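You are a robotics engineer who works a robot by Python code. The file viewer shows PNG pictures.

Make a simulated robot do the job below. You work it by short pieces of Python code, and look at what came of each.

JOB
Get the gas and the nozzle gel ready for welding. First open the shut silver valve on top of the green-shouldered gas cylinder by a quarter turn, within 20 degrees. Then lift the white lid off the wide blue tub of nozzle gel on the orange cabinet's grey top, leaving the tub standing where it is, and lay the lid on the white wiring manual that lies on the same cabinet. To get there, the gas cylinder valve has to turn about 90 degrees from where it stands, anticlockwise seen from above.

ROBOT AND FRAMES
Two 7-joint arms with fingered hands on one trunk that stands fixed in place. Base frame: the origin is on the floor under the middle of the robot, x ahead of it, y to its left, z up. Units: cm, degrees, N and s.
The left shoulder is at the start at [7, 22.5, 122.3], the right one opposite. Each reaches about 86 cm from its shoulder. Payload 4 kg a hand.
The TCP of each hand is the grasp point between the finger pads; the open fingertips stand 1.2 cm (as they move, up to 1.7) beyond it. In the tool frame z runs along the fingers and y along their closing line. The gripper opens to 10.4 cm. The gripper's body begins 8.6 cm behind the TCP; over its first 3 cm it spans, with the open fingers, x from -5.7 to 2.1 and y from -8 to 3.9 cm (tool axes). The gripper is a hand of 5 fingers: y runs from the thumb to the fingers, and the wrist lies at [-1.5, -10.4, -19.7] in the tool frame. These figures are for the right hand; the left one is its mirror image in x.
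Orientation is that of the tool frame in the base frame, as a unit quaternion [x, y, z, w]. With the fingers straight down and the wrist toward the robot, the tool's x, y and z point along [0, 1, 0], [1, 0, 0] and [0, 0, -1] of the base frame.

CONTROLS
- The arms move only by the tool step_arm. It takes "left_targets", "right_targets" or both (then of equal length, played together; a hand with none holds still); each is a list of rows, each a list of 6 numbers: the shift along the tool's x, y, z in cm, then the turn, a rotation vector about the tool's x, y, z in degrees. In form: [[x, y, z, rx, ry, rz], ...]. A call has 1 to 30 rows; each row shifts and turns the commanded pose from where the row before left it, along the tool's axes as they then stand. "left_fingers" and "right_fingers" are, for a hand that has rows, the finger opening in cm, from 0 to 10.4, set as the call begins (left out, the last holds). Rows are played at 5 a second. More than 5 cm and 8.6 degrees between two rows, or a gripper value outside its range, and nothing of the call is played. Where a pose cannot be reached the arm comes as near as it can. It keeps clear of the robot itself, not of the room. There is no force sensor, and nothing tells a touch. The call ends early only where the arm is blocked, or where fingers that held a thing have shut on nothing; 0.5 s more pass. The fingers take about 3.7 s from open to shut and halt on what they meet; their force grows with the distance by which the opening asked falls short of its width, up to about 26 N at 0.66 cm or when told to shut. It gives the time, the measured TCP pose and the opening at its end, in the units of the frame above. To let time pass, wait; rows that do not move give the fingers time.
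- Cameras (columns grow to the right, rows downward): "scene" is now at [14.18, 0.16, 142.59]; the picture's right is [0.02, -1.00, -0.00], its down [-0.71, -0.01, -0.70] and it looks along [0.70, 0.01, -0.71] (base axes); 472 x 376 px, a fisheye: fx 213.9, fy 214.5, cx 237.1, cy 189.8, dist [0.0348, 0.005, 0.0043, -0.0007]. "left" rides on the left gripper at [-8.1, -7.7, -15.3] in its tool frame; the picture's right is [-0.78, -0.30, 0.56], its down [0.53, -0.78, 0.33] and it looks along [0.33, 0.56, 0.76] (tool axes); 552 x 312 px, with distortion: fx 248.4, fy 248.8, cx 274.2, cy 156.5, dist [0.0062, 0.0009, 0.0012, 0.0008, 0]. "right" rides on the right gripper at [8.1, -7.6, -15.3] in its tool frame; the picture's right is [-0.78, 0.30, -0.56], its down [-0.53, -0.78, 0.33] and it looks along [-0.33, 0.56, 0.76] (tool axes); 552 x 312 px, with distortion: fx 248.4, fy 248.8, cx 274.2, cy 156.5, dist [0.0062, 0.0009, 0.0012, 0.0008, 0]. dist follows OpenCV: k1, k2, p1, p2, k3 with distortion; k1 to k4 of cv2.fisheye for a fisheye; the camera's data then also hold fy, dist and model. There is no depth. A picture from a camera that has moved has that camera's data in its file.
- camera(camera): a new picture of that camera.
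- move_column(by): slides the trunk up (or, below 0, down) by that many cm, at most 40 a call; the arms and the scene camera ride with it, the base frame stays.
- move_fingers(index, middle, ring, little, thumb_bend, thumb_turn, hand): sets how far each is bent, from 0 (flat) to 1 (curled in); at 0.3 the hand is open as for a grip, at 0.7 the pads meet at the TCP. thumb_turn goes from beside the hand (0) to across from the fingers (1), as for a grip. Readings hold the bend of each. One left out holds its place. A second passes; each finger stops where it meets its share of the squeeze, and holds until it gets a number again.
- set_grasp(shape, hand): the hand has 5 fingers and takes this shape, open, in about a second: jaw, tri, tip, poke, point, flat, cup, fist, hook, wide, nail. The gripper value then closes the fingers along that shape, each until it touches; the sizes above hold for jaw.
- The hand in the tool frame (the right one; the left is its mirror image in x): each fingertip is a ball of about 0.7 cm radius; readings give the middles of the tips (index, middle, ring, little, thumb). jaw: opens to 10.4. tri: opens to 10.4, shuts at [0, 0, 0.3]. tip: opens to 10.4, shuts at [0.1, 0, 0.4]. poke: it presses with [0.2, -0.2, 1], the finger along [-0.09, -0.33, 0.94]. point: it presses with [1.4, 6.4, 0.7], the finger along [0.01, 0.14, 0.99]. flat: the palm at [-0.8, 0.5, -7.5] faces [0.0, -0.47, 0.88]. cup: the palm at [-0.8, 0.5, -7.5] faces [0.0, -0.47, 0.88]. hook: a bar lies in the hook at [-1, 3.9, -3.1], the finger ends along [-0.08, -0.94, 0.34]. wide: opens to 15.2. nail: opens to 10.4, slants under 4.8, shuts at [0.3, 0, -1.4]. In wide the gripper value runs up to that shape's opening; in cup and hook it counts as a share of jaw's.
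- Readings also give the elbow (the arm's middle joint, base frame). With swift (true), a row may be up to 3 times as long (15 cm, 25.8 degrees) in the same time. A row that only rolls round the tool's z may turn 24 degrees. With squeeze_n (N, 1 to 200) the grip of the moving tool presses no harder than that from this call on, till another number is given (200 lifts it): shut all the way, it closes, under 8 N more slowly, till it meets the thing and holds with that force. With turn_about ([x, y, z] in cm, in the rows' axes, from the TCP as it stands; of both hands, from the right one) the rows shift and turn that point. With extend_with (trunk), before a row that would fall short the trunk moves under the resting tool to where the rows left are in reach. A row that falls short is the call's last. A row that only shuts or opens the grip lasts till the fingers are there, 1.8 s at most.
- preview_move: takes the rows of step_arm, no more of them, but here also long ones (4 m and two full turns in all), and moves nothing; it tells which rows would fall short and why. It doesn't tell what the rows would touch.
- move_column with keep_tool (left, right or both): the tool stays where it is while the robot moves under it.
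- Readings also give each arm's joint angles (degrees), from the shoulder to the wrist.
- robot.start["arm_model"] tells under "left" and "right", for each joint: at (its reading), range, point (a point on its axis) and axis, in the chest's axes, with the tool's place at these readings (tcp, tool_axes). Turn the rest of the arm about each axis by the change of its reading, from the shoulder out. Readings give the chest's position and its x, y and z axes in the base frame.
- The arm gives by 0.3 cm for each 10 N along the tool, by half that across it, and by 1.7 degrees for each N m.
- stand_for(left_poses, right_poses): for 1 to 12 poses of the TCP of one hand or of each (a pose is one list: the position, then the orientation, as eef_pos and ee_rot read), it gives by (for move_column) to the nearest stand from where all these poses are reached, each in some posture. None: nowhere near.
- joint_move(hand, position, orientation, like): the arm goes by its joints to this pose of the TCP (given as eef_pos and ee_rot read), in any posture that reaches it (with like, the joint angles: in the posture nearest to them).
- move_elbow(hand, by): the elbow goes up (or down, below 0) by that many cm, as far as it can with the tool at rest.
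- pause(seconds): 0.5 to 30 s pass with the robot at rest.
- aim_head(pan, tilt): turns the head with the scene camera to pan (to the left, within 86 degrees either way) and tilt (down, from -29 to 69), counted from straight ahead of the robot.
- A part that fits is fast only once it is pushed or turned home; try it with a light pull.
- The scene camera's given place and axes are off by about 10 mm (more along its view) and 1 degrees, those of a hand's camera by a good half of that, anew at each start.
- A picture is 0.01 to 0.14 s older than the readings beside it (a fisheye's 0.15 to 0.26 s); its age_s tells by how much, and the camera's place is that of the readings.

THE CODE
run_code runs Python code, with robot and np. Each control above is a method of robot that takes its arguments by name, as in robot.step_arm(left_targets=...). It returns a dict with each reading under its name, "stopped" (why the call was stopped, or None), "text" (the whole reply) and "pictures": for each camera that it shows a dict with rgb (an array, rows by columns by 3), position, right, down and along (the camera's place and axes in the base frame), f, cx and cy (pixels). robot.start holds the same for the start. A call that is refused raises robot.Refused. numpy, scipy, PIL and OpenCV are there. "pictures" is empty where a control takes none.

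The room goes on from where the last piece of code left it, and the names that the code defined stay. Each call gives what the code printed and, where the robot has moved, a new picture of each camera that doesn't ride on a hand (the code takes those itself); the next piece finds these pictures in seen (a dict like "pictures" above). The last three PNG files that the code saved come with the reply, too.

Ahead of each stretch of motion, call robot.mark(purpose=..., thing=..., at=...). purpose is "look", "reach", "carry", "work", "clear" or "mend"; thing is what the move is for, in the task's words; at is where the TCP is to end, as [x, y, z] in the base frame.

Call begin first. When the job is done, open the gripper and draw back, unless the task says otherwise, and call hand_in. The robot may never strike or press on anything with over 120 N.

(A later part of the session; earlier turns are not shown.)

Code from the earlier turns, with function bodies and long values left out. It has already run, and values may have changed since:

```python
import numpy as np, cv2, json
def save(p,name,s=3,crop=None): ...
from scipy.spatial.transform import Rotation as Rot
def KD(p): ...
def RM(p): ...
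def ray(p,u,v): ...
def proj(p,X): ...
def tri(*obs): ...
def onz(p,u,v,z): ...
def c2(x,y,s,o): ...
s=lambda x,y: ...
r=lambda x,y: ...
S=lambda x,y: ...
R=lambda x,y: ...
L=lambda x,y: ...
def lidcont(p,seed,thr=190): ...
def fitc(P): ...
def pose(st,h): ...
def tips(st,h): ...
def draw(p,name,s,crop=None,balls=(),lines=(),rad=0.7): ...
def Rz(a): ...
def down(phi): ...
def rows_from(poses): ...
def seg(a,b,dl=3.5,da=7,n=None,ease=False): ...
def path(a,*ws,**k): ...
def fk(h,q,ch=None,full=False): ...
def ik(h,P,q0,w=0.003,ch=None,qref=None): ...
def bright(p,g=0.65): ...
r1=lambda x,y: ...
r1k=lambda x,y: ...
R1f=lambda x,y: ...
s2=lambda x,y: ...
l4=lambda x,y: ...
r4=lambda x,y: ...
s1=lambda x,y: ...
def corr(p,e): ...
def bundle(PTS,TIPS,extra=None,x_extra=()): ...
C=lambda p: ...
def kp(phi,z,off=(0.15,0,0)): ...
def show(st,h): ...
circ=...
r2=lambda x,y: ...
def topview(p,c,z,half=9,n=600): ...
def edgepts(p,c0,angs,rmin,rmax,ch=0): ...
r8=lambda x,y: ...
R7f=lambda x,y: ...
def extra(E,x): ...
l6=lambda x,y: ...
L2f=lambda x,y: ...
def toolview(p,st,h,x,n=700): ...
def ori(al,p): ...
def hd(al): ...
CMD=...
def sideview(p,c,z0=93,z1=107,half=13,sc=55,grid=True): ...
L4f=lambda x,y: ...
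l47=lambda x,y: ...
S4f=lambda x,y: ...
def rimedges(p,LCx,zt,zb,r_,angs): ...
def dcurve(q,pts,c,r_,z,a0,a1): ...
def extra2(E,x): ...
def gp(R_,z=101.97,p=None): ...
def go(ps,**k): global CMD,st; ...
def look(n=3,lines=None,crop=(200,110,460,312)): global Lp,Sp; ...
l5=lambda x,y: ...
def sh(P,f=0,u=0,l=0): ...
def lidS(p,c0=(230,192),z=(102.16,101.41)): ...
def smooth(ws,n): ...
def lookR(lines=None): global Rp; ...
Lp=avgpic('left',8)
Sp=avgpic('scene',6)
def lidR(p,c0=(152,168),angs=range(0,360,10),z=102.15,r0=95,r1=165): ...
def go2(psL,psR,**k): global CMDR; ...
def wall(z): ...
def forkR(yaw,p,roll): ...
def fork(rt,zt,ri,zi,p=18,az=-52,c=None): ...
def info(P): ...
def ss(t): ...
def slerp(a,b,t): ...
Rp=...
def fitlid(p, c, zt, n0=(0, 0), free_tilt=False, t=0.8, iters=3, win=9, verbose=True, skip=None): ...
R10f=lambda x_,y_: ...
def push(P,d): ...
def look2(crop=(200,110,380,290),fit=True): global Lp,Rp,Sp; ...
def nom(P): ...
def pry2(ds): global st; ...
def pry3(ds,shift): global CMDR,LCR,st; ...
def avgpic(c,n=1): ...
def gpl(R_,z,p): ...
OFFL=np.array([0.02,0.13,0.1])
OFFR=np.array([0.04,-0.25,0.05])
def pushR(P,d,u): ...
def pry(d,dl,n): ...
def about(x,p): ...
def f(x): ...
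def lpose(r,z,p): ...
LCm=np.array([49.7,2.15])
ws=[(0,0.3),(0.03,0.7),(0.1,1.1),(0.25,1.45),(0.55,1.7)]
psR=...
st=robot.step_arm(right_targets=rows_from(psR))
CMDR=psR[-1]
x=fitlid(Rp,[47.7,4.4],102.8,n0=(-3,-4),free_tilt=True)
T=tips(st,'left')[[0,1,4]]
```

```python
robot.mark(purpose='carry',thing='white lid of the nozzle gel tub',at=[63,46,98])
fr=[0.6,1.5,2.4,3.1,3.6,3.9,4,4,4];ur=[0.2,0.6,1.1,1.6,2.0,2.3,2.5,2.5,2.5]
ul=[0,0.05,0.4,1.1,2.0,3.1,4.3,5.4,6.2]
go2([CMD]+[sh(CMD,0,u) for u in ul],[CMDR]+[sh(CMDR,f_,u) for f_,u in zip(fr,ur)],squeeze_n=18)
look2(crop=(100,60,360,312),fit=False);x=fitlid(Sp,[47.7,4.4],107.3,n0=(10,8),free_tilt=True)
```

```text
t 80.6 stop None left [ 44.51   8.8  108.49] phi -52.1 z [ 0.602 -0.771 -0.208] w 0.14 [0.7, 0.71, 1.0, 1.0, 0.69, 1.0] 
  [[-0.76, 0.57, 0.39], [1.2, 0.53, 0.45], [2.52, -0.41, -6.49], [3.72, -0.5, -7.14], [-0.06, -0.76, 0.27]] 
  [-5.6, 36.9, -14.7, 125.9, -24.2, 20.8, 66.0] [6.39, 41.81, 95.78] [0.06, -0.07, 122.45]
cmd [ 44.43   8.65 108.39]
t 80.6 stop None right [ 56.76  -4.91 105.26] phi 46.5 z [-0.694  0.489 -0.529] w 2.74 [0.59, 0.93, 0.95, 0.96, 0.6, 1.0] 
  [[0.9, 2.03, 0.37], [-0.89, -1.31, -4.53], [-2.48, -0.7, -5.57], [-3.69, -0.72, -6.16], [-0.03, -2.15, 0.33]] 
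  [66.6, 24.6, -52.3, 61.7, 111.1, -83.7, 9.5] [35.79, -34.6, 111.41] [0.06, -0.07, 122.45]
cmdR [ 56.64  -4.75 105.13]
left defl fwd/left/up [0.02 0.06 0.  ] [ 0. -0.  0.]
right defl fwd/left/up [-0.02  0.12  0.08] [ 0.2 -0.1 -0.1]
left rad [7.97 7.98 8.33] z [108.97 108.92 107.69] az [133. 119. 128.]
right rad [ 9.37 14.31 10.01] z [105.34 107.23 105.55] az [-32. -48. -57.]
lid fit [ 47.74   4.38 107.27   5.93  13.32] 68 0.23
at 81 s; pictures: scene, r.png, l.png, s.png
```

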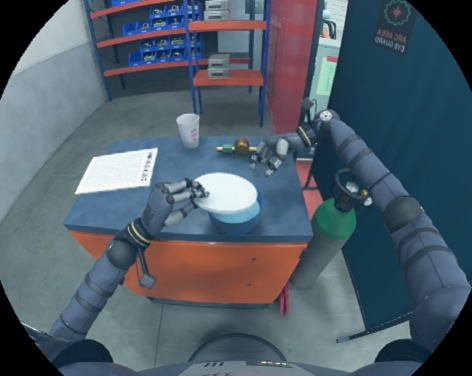

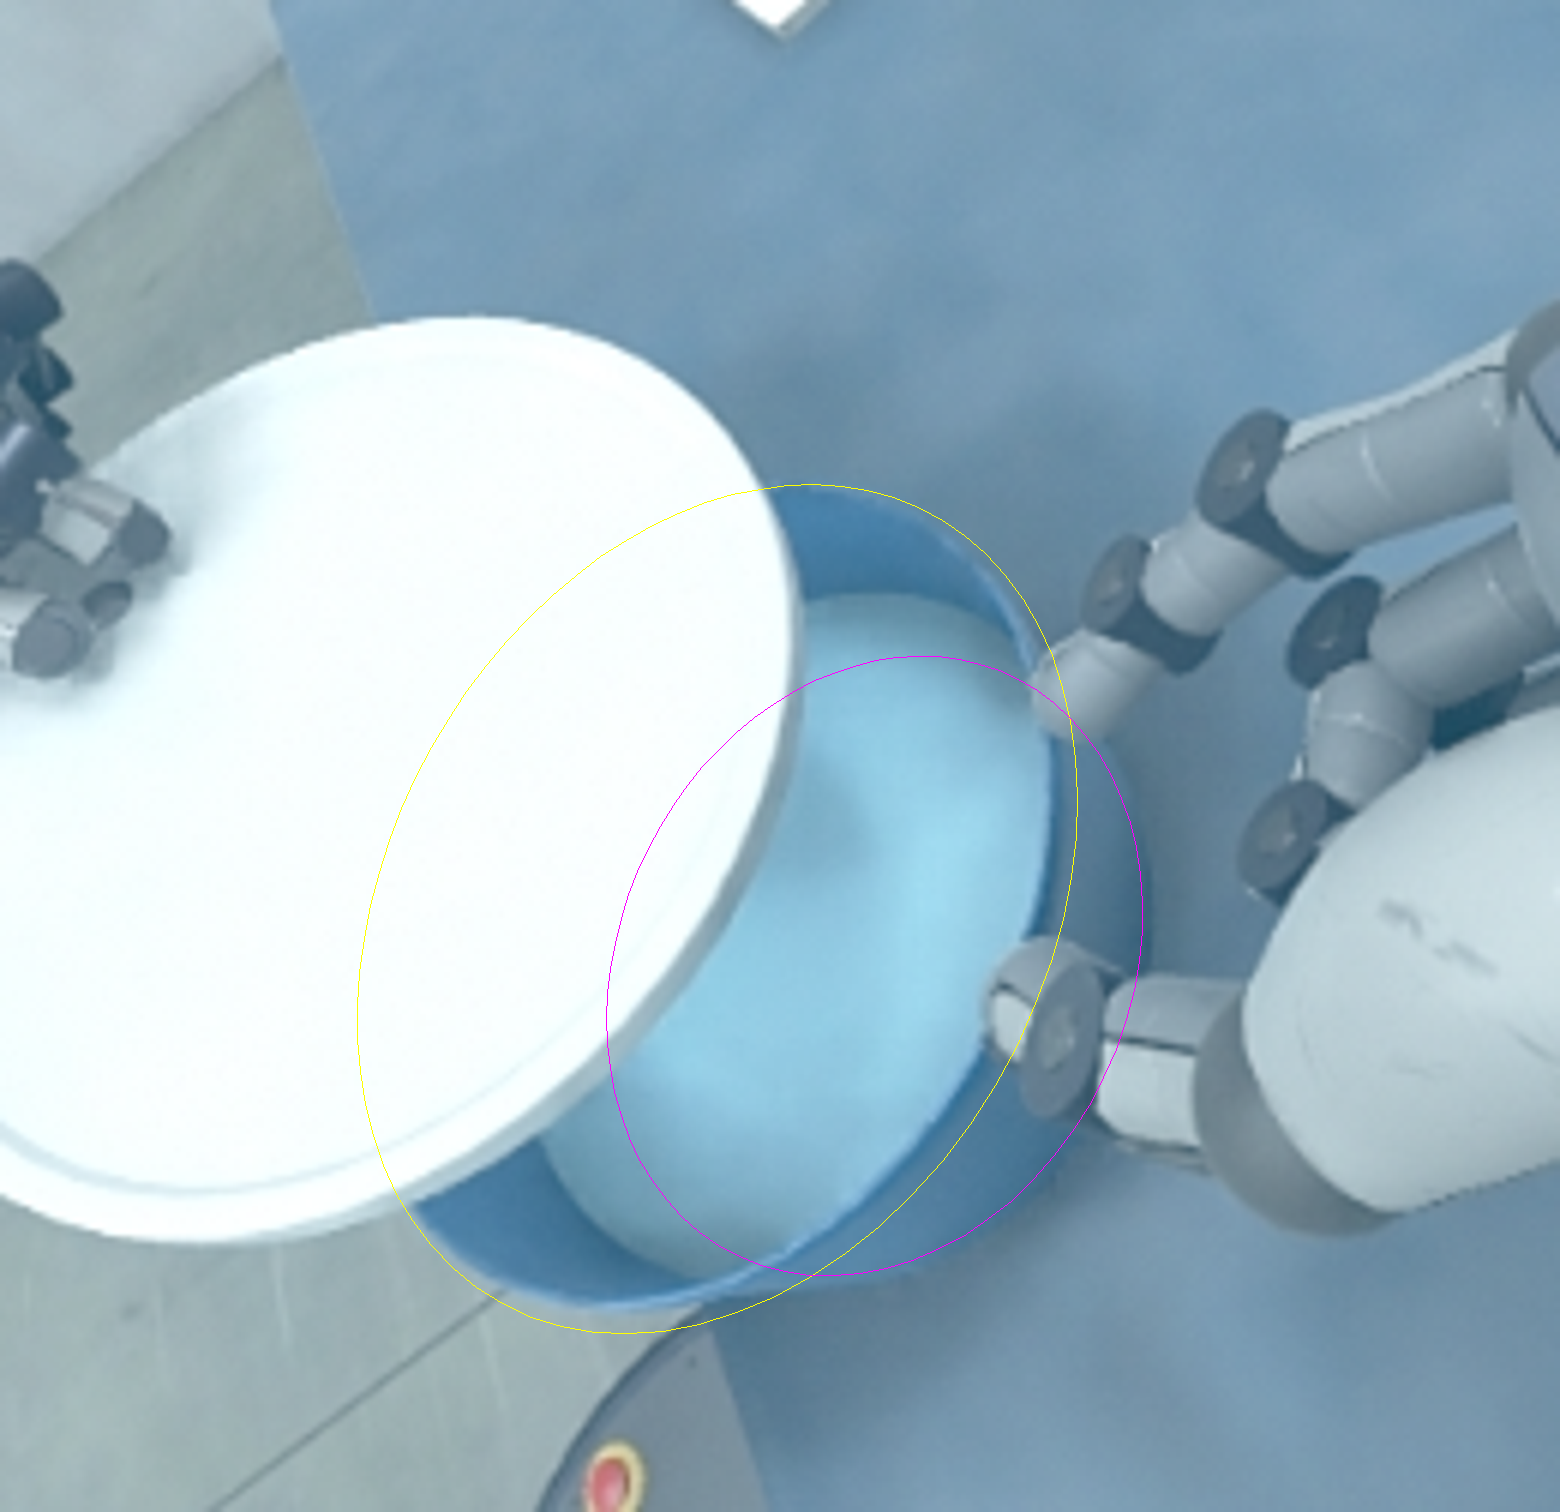

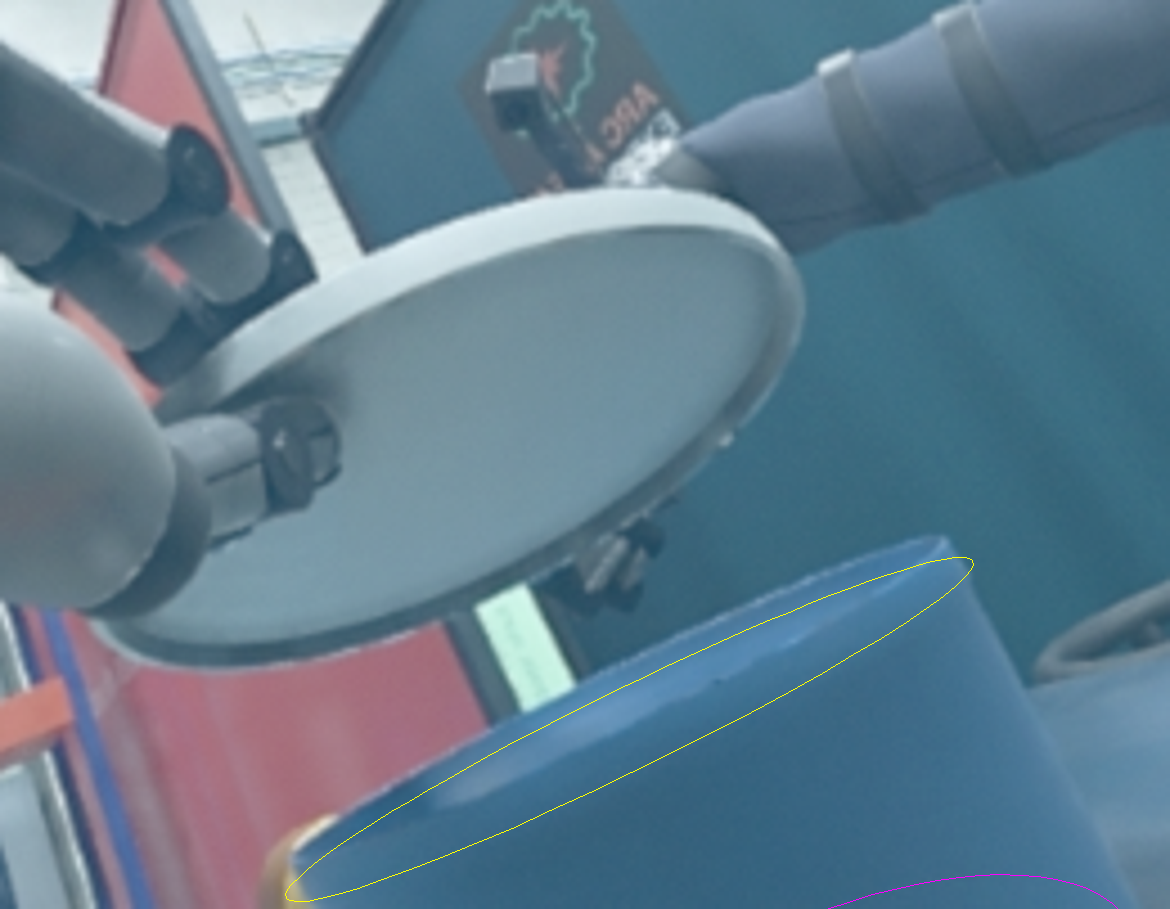

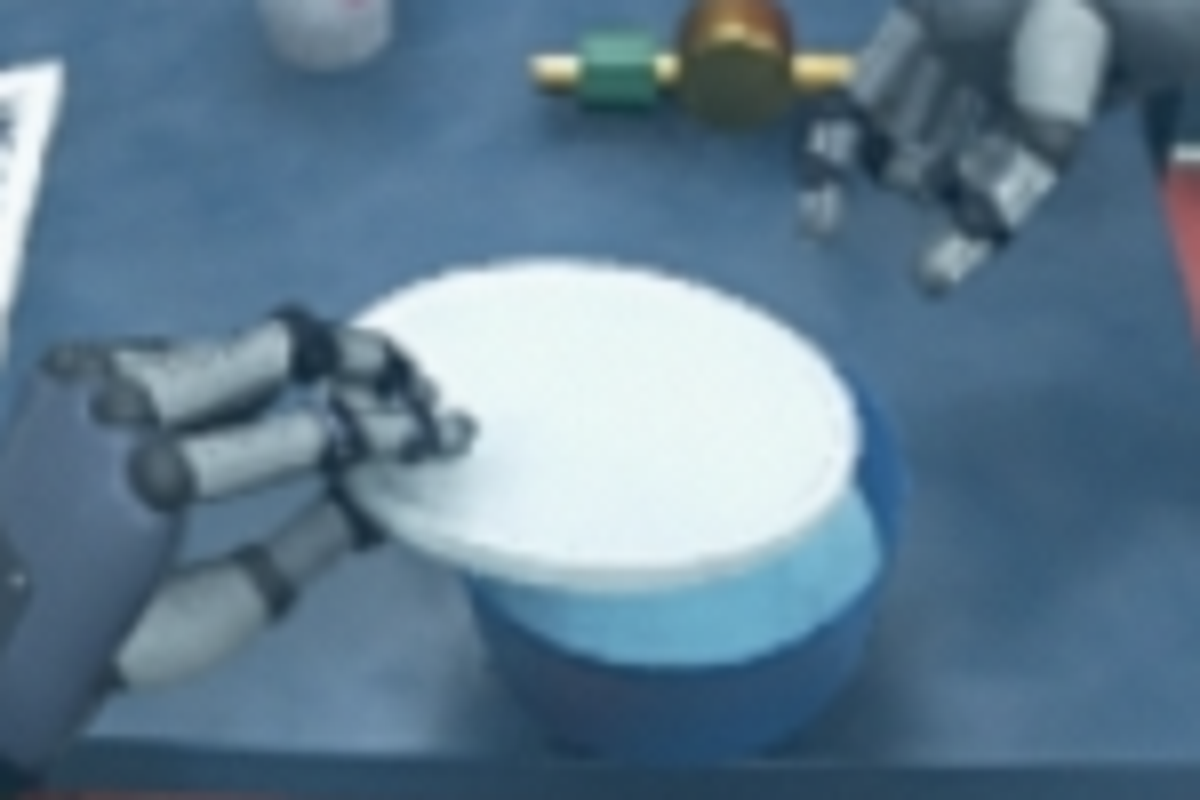

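```python
p0,R0_=pose(st,'left');xr=fitlid(Rp,x[:2],x[2],n0=x[3:],free_tilt=True);xm=(x+xr)/2
lc_t=R0_.inv().apply(xm[:3]-p0);ln_t=R0_.inv().apply(Rot.from_rotvec([xm[3],xm[4],0],degrees=True).apply([0,0,1]));print(lc_t,ln_t)
ROLL=float(np.clip(np.degrees(np.arctan2(ln_t[0],ln_t[1])),-6,6))
def oriP(p,k=1): return ori(0,p)*Rot.from_euler('z',ROLL*k,degrees=True)
print(oriP(27).apply(ln_t))
def lowest(P):
    n_=P[1].apply(ln_t);c_=P[0]+OFFL+P[1].apply(lc_t)-0.8*n_;d=np.array([0,0,-1.])+n_*n_[2];return c_+7.73*d/np.linalg.norm(d)
far=np.array([76.4,46.0,95.7])
Pt=(np.zeros(3),oriP(27));Pt=(far-lowest(Pt),Pt[1]);print(Pt[0])
hovL=(Pt[0]+[-0.2,-0.2,2.0],Pt[1])
ps=smooth([CMD,(np.array([52,28,109.5]),slerp(CMD[1],Pt[1],0.5)),(Pt[0]+[-2.0,-3,4.6],slerp(CMD[1],Pt[1],0.93)),hovL],20)
print(np.array([lowest(P) for P in ps[::2]]).round(1))
pv=robot.preview_move(left_targets=rows_from(ps+[Pt,(np.array([65.6,46,98.6]),ori(0,52))]));print(pv['text'])
if 'short' not in pv['text']:
    robot.mark(purpose='carry',thing='white lid of the nozzle gel tub',at=[65.6,46,98.6])
    go(ps)
def lookP(lines=()):
    global Lp,Rp,Sp
    Lp=avgpic('left',1);Lp['cam']='L';Rp=avgpic('right',1);Rp['cam']='R';Sp=avgpic('scene',1);Sp['cam']='S'
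    draw(C(Lp),'l.png',2.5,lines=lines);draw(C(Sp),'s.png',9,(55,120,185,220),lines=lines)
    u=proj(C(Rp),[66,46,98])[0].astype(int);draw(C(Rp),'r.png',8,(u[0]-80,max(0,u[1]-55),u[0]+80,max(0,u[1]-55)+100),lines=lines)
lookP([circ([68.6,46],7.73,95.7)])
```

```text
lid fit [ 47.7    4.59 107.19   5.87  11.43] 71 0.34
[-0.13122171 -0.1167973   5.51991573] [0.10607369 0.99434435 0.00526152]
[0.45867172 0.00155532 0.88860443]
[ 65.01874517  45.96624669 102.47814406]
[[ 54.3   1.3 104.6]
 [ 55.    3.5 104.7]
 [ 56.3   7.4 104.8]
 [ 58.3  12.7 104.7]
 [ 60.9  18.8 104.4]
 [ 63.9  25.3 104. ]
 [ 67.6  31.6 103.2]
 [ 71.2  37.2 102. ]
 [ 73.9  41.5 100.8]
 [ 75.5  44.3  99.2]
 [ 76.2  45.8  97.7]]
every row is in reach
left fingertips at the last pose, as now bent (base frame): [[66.3, 45.3, 98.8], [66.3, 47.3, 98.7], [61.3, 48.6, 103.6], [60.8, 49.8, 104.0], [65.2, 46.1, 98.2]]
t 85.1 stop None left [ 64.87  46.01 104.6 ] phi -12.9 z [ 0.892  0.001 -0.453] w 0.11 [0.7, 0.71, 1.0, 1.0, 0.69, 1.0] 
  [[-0.78, 0.65, 0.32], [0.75, 0.56, 0.3], [2.52, -0.41, -6.49], [3.72, -0.5, -7.14], [-0.03, -0.79, 0.24]] 
  [7.3, 48.5, 0.7, 91.4, -19.1, 3.2, 62.9] [11.74, 47.19, 101.23] [0.06, -0.05, 122.45]
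cmd [ 64.82  45.77 104.48]
at 85 s; pictures: scene, l.png, s.png, r.png
```

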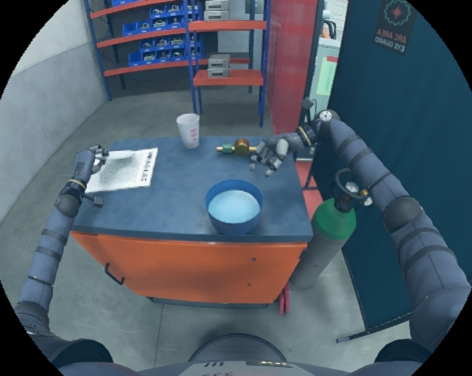

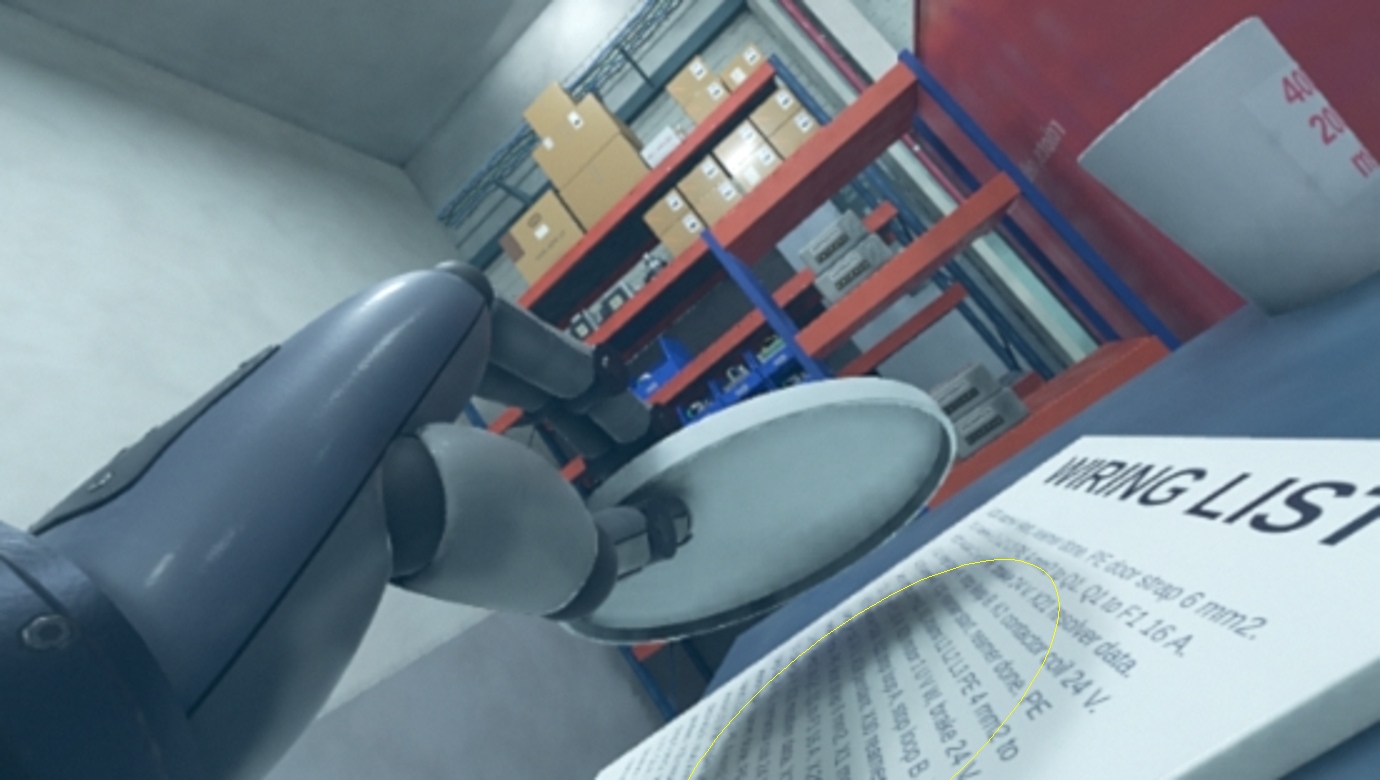

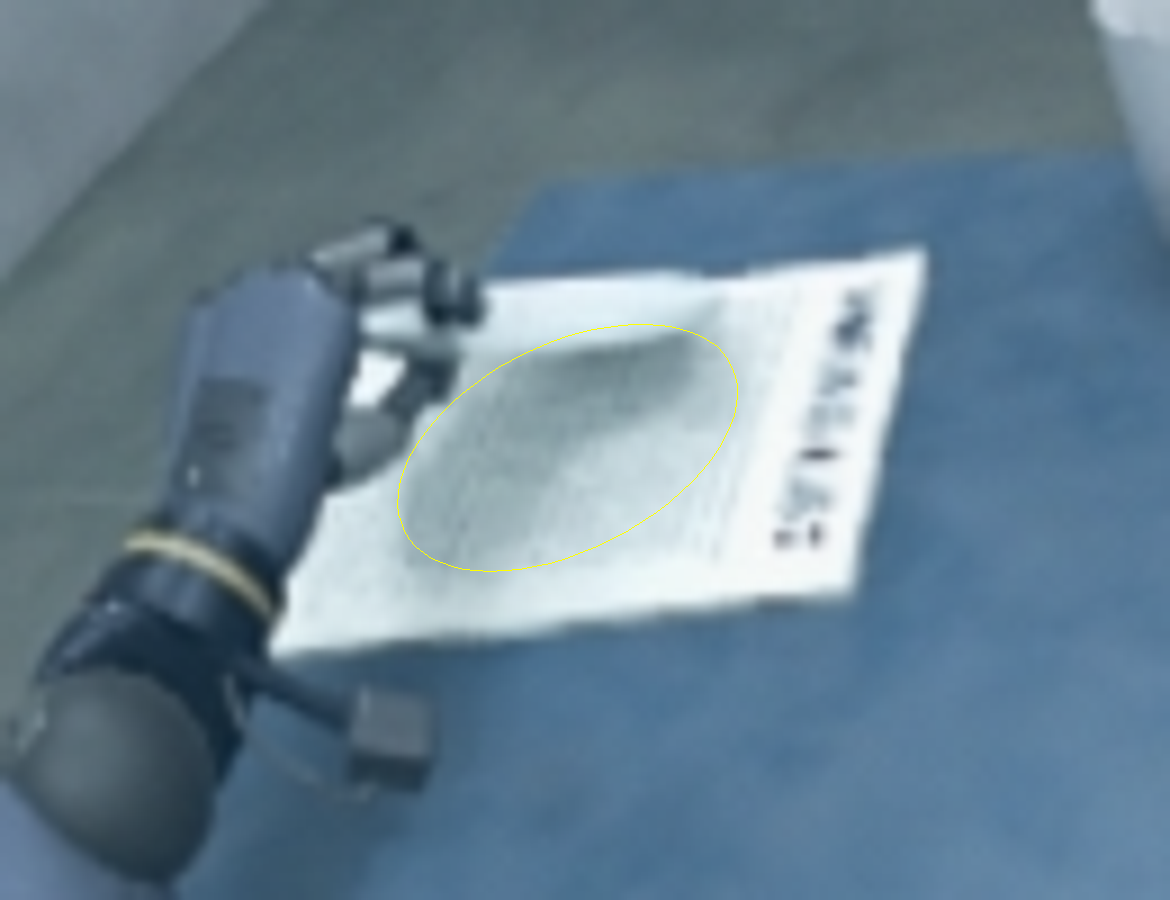

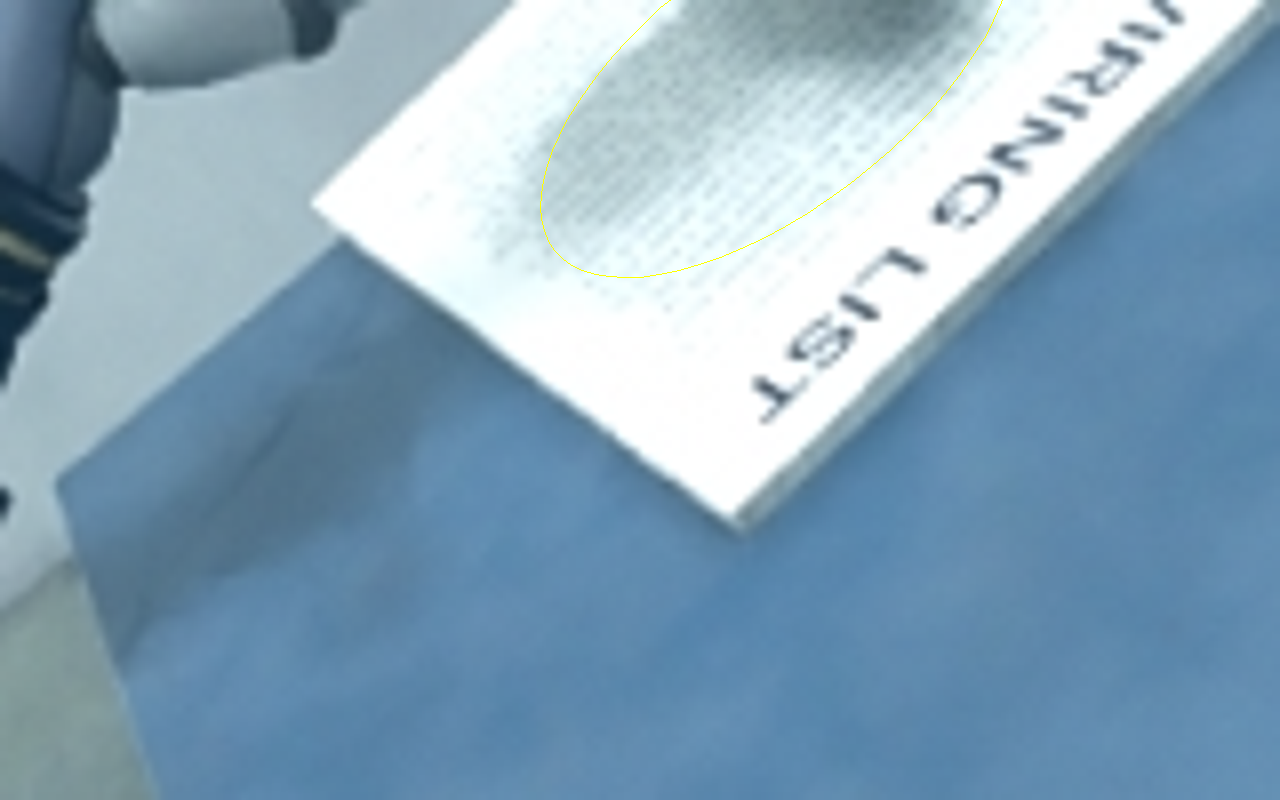

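```python
print(CMD[0], CMD[1].as_matrix().round(3)); print(Pt[0], Pt[1].as_matrix().round(3))
print(OFFL, OFFR)
lookP([])
```

```text
[ 64.81874517  45.76624669 104.47814406] [[ 0.047  0.452  0.891]
 [ 0.995 -0.105  0.   ]
 [ 0.093  0.886 -0.454]]
[ 65.01874517  45.96624669 102.47814406] [[ 0.047  0.452  0.891]
 [ 0.995 -0.105  0.   ]
 [ 0.093  0.886 -0.454]]
[0.02 0.13 0.1 ] [ 0.04 -0.25  0.05]
at 85 s; pictures: l.png, s.png, r.png
```

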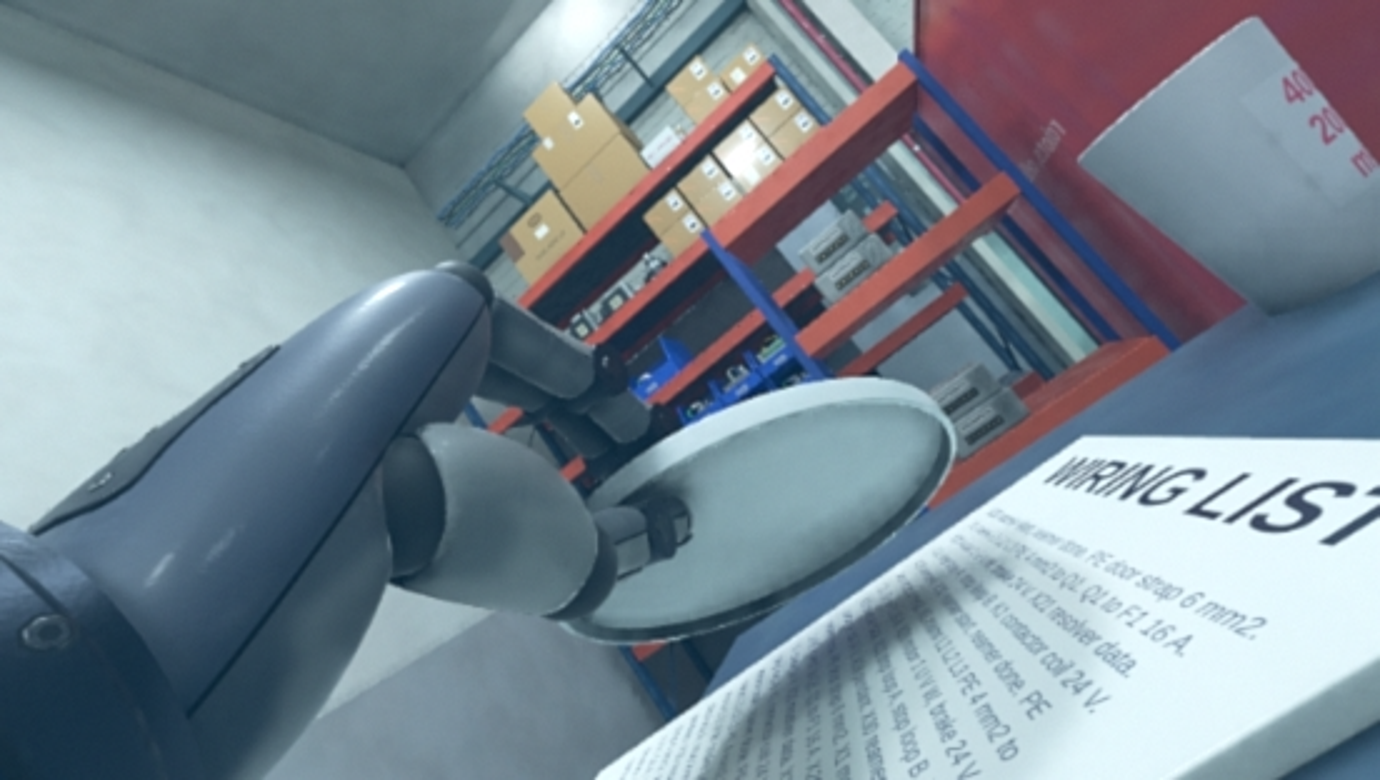

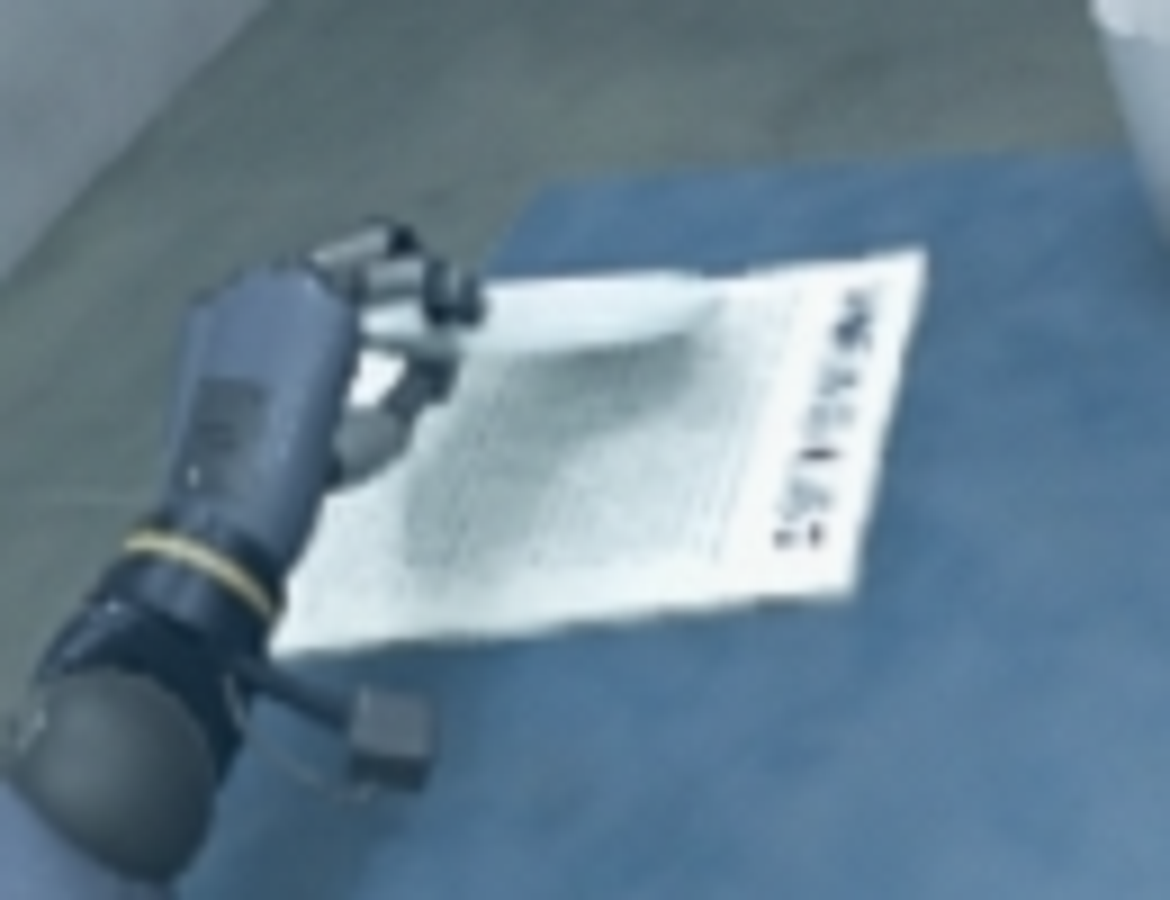

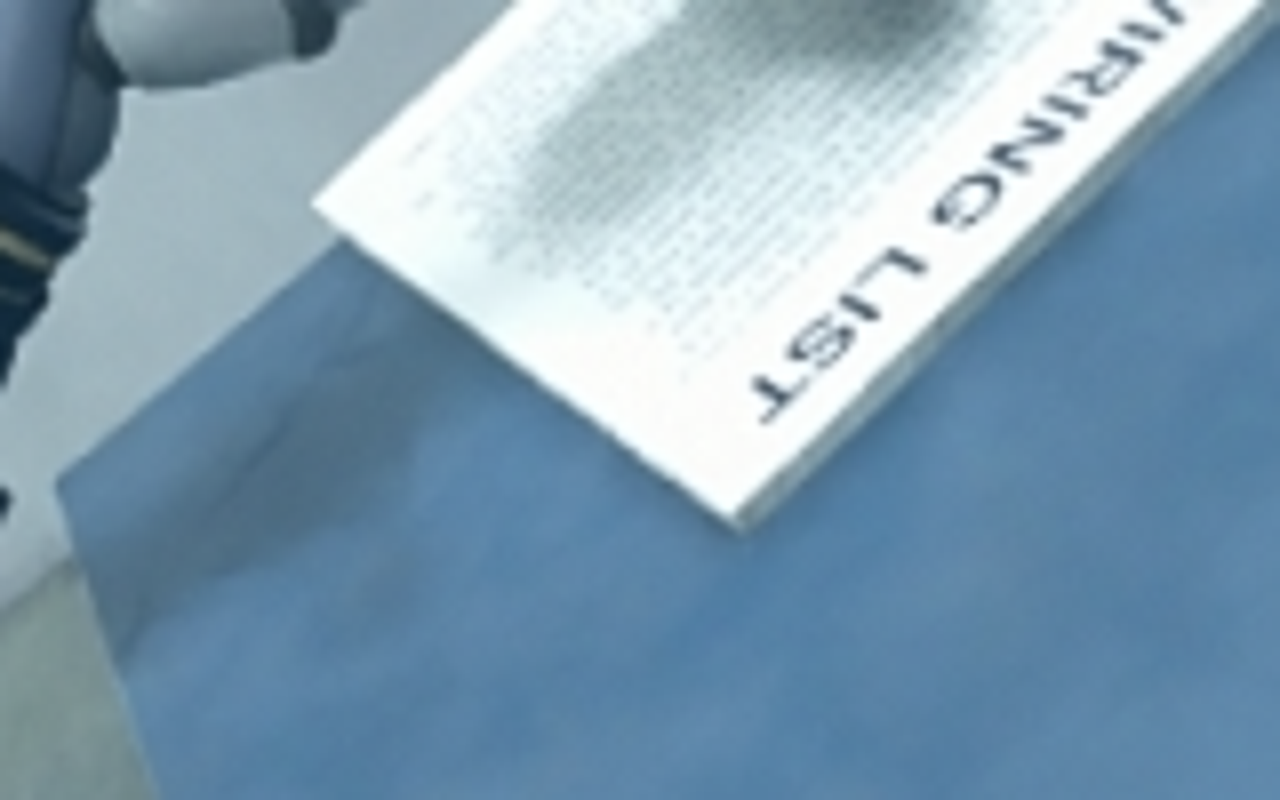

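```python
robot.mark(purpose="carry",thing="white lid onto the wiring manual",at=[65.6,46.0,98.6])
ps=path(CMD,Pt,n=4)
print(np.round(rows_from(ps),2))
go(ps)
print(lowest(CMD))
def lookP(lines=()):
    global Lp,Rp,Sp
    Lp=avgpic('left',1);Lp['cam']='L';Rp=avgpic('right',1);Rp['cam']='R';Sp=avgpic('scene',1);Sp['cam']='S'
    draw(C(Lp),'l.png',2.5,lines=lines);draw(C(Sp),'s.png',9,(55,120,185,220),lines=lines)
    u=proj(C(Rp),[68,46,98])[0].astype(int);print(u);draw(C(Rp),'r.png',8,(max(0,u[0]-80),max(0,u[1]-55),max(0,u[0]-80)+160,max(0,u[1]-55)+100),lines=lines)
lookP([])
```

```text
[[ 0.01 -0.43  0.27  0.    0.    0.  ]
 [ 0.01 -0.43  0.27  0.    0.    0.  ]
 [ 0.01 -0.43  0.27  0.    0.    0.  ]
 [ 0.01 -0.43  0.27 -0.   -0.    0.  ]]
t 86.4 stop None left [ 65.05  46.11 102.64] phi -12.9 z [ 0.892  0.001 -0.453] w 0.12 [0.71, 0.71, 1.0, 1.0, 0.69, 1.0] 
  [[-0.89, 0.58, 0.27], [0.76, 0.34, 0.31], [2.52, -0.41, -6.49], [3.72, -0.5, -7.14], [-0.03, -0.79, 0.24]] 
  [7.4, 45.6, 1.5, 88.6, -20.1, 6.1, 60.9] [11.99, 46.02, 99.94] [0.06, -0.05, 122.45]
cmd [ 65.02  45.97 102.48]
[76.4 46.  95.7]
[225   0]
at 86 s; pictures: scene, l.png, s.png, r.png
```

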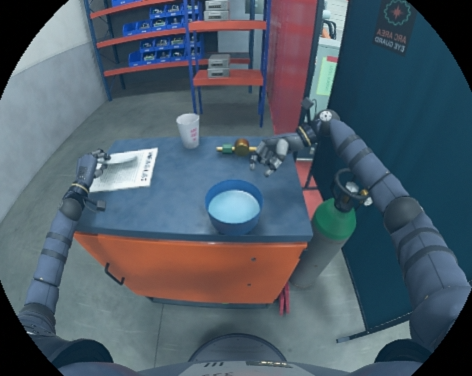

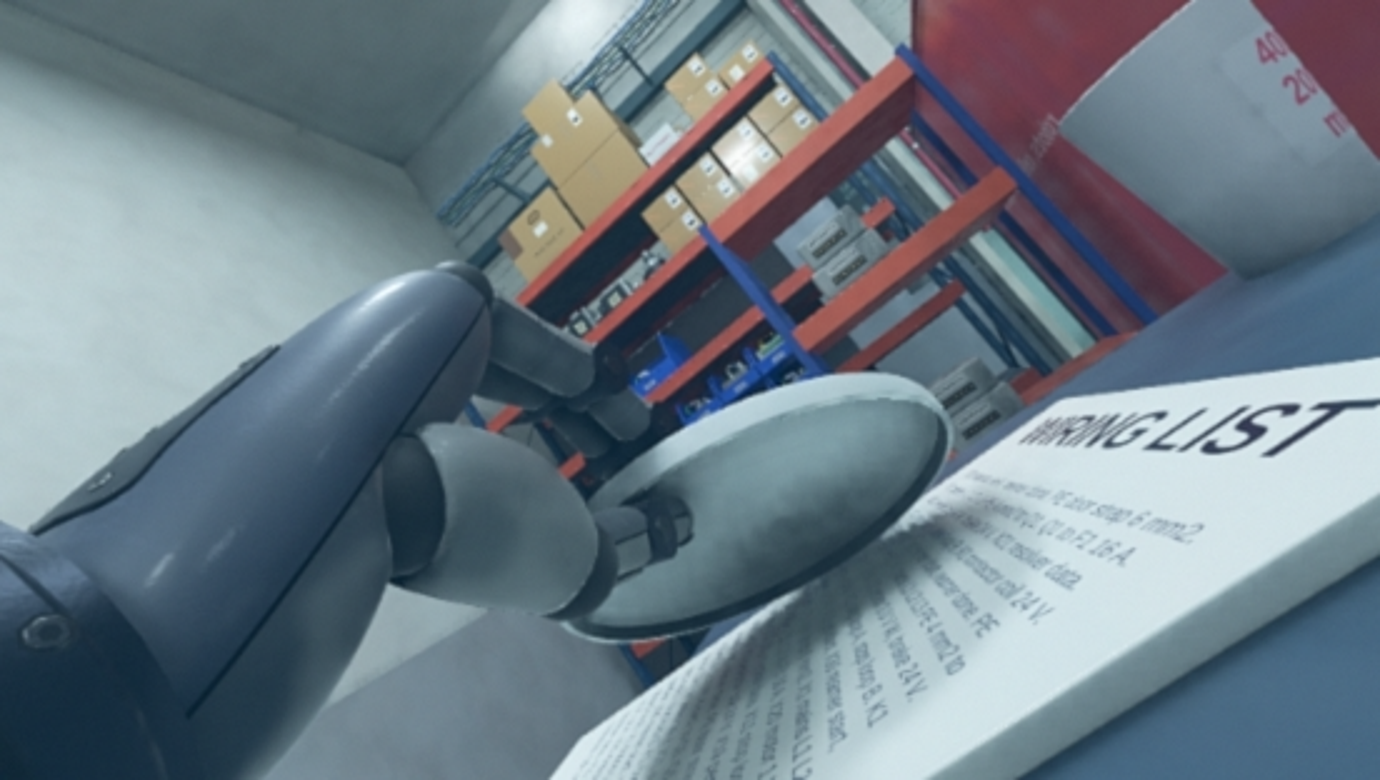

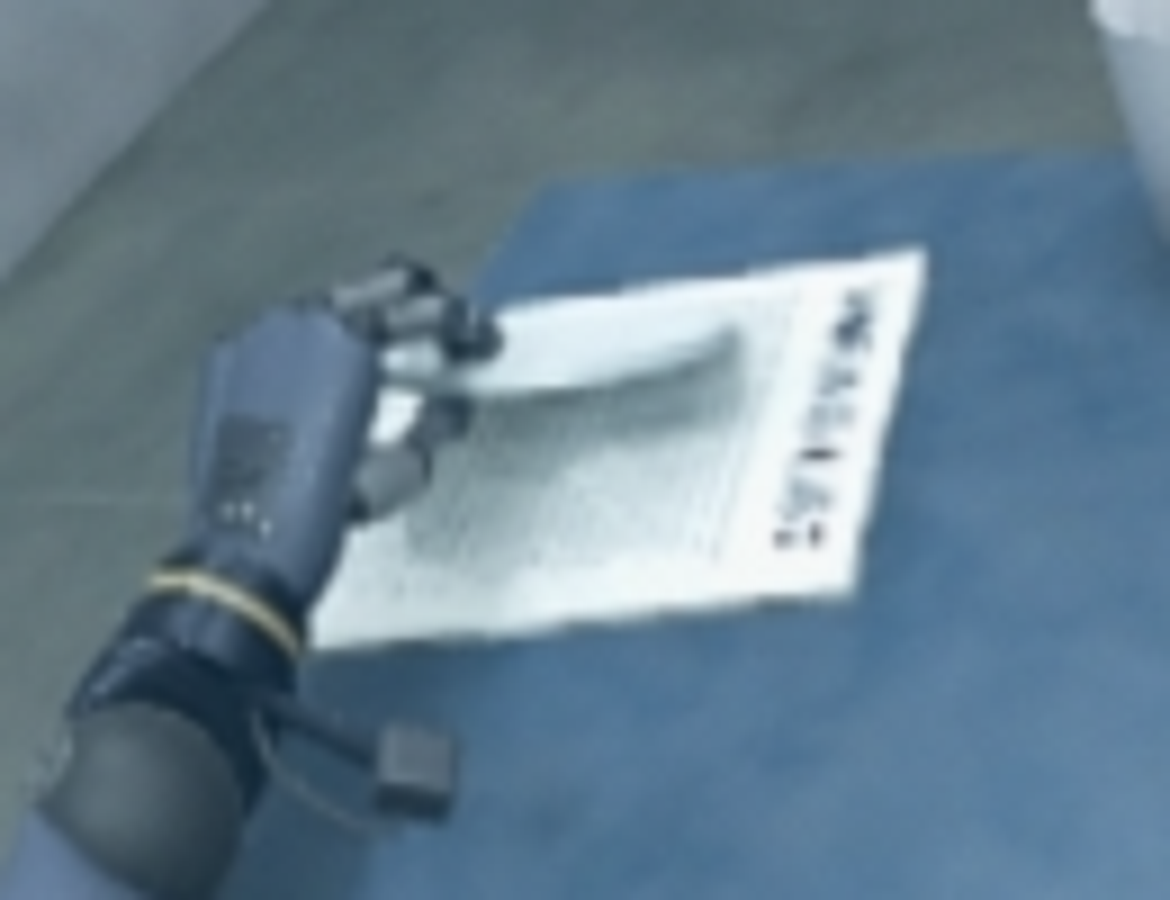

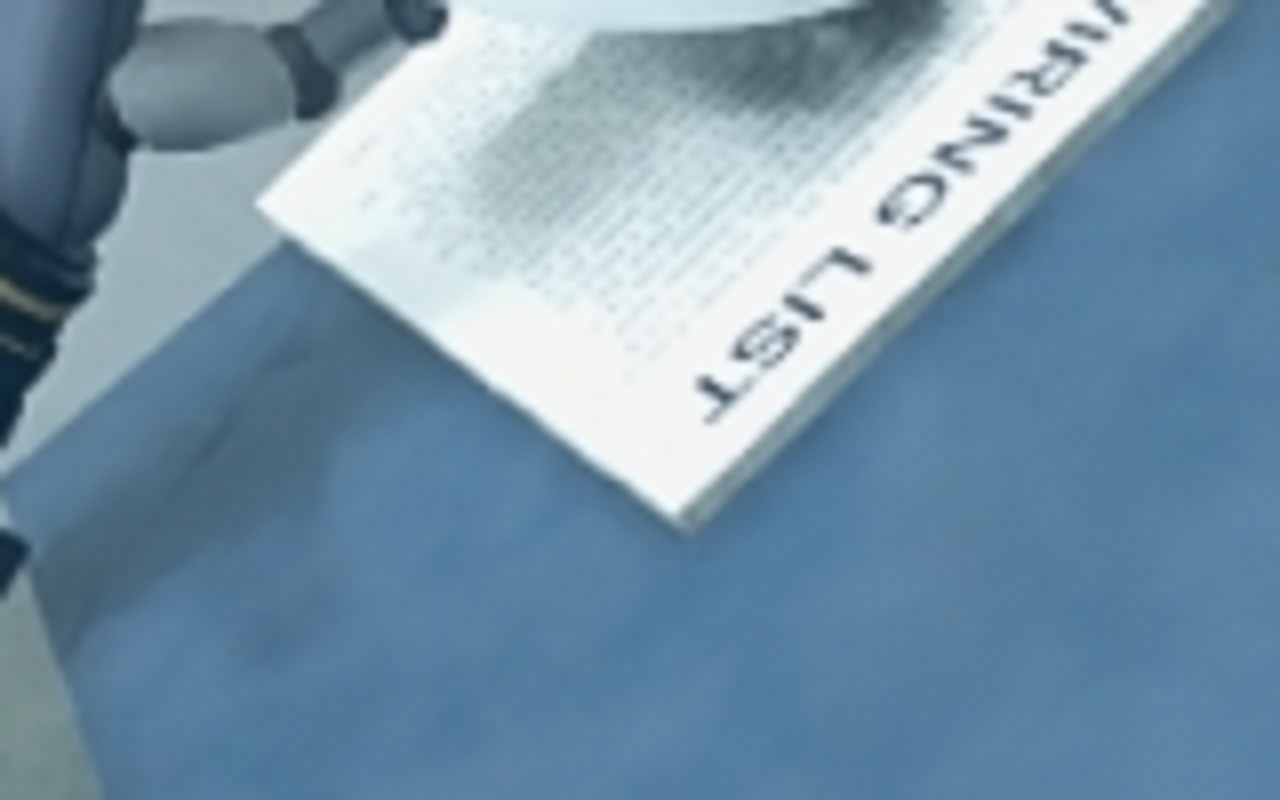

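```python
ZM=96.05
E=np.array([76.4,46.1,ZM])
th0=CMD[0]+OFFL+CMD[1].apply([-0.03,-0.79,0.24]);print(th0)
r0=np.hypot(*(th0-E)[[0,2]]);a0=np.arctan2(th0[2]-E[2],E[0]-th0[0])
thE=np.array([63.1,th0[1],97.25]);r1=np.hypot(*(thE-E)[[0,2]]);a1=np.arctan2(thE[2]-E[2],E[0]-thE[0])
N=16;W=8.0
ps=[CMD]
for i in range(1,N+1):
    t=i/N; s=t*t*(3-2*t)
    w=min(W,2.8*(i*0.2+0.1)); f=w/W
    tt=np.array([-0.03,-0.79-4.05*f,0.24+0.05*f])
    u=0.7*f+0.3*s
    a=a0+(a1-a0)*u;r=r0+(r1-r0)*u
    th=np.array([E[0]-r*np.cos(a),th0[1],E[2]+r*np.sin(a)])
    R_=oriP(27+25*s,1-s)
    ps.append((th-R_.apply(tt)-OFFL,R_))
    print(i,round(w,1),th.round(2),ps[-1][0].round(2))
print(np.round(rows_from(ps),2))
print(robot.preview_move(left_targets=rows_from(ps))['text'])
psLay=ps
```

```text
[ 64.89447533  46.14898852 101.76635314]
1 0.8 [ 64.7   46.15 101.45] [ 65.02  45.92 102.54]
2 1.4 [ 64.56  46.15 101.21] [ 65.02  45.9  102.54]
3 2.0 [ 64.41  46.15 100.94] [ 65.04  45.88 102.51]
4 2.5 [ 64.26  46.15 100.65] [ 65.08  45.87 102.45]
5 3.1 [ 64.11  46.15 100.33] [ 65.14  45.86 102.34]
6 3.6 [ 63.96  46.15 100.  ] [ 65.22  45.86 102.21]
7 4.2 [63.81 46.15 99.66] [ 65.34  45.87 102.04]
8 4.8 [63.68 46.15 99.31] [ 65.48  45.88 101.85]
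9 5.3 [63.55 46.15 98.95] [ 65.65  45.9  101.63]
10 5.9 [63.44 46.15 98.6 ] [ 65.84  45.92 101.4 ]
11 6.4 [63.33 46.15 98.25] [ 66.04  45.95 101.15]
12 7.0 [63.24 46.15 97.9 ] [ 66.26  45.98 100.91]
13 7.6 [63.17 46.15 97.57] [ 66.48  46.   100.68]
14 8.0 [63.11 46.15 97.31] [ 66.67  46.03 100.49]
15 8.0 [63.1  46.15 97.27] [ 66.7   46.04 100.39]
16 8.0 [63.1  46.15 97.25] [ 66.72  46.05 100.36]
[[-0.04  0.06 -0.03  0.28 -0.03 -0.07]
 [-0.02  0.01  0.    0.79 -0.08 -0.19]
 [-0.02 -0.02  0.03  1.23 -0.12 -0.3 ]
 [-0.02 -0.04  0.06  1.59 -0.15 -0.38]
 [-0.01 -0.05  0.1   1.89 -0.16 -0.45]
 [-0.   -0.07  0.15  2.11 -0.16 -0.51]
 [ 0.   -0.07  0.19  2.25 -0.15 -0.54]
 [ 0.01 -0.07  0.23  2.33 -0.13 -0.56]
 [ 0.02 -0.06  0.27  2.33 -0.11 -0.56]
 [ 0.02 -0.05  0.3   2.26 -0.09 -0.54]
 [ 0.03 -0.03  0.32  2.11 -0.06 -0.51]
 [ 0.03 -0.01  0.33  1.89 -0.04 -0.45]
 [ 0.03  0.01  0.32  1.6  -0.02 -0.38]
 [ 0.02  0.02  0.26  1.23 -0.01 -0.3 ]
 [ 0.02 -0.03  0.1   0.79 -0.   -0.19]
 [ 0.01 -0.01  0.03  0.28 -0.   -0.07]]
every row is in reach
left fingertips at the last pose, as now bent (base frame): [[67.4, 45.3, 100.6], [67.2, 46.9, 100.5], [62.4, 48.7, 105.4], [62.0, 49.9, 105.8], [66.2, 46.1, 99.9]]
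at 86 s; pictures: scene
```

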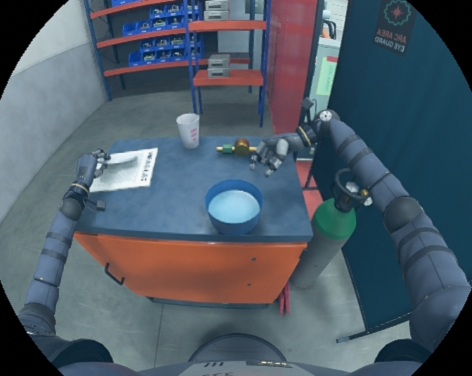

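```python
robot.mark(purpose="carry",thing="white lid onto the wiring manual",at=[66.7,46.1,100.4])
go(psLay,left_fingers=8.0)
print(tips(st,'left'))
lookP([])
```

```text
t 90.0 stop None left [ 66.7   46.22 100.44] phi 0.0 z [ 0.616 -0.004 -0.787] w 7.82 [0.4, 0.39, 0.95, 0.96, 0.4, 0.99] 
  [[-0.91, 4.63, 0.32], [0.85, 4.67, 0.39], [2.5, -0.7, -5.6], [3.67, -0.86, -6.22], [-0.01, -4.86, 0.25]] 
  [43.4, 71.5, -53.0, 89.1, 14.7, -15.1, 64.8] [16.11, 53.35, 114.6] [0.04, -0.04, 122.24]
cmd [ 66.72  46.05 100.36]
[[ 70.54082068  45.3087911  103.04484066]
 [ 70.62024981  47.06846232 103.00812249]
 [ 62.70414779  48.74498475 104.40958652]
 [ 62.19921148  49.91773819 104.79505855]
 [ 63.02685888  46.20865861  97.24780551]]
Traceback (most recent call last):
  File "code62", line 4, in <module>
    lookP([])
    ~~~~~^^^^
  File "code60", line 9, in lookP
    draw(C(Lp),'l.png',2.5,lines=lines);draw(C(Sp),'s.png',9,(55,120,185,220),lines=lines)
         ~^^^^
  File "code10", line 44, in <lambda>
    C=lambda p:corr(p,E[CI[p['cam']]])
               ~~~~^^^^^^^^^^^^^^^^^^^
  File "code10", line 23, in corr
    q=dict(p);M=RM(p);q['position']=np.array(p['position'])+e[:3]@M
                                                            ~^^^^
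IndexError: invalid index to scalar variable.
at 90 s; pictures: scene
```

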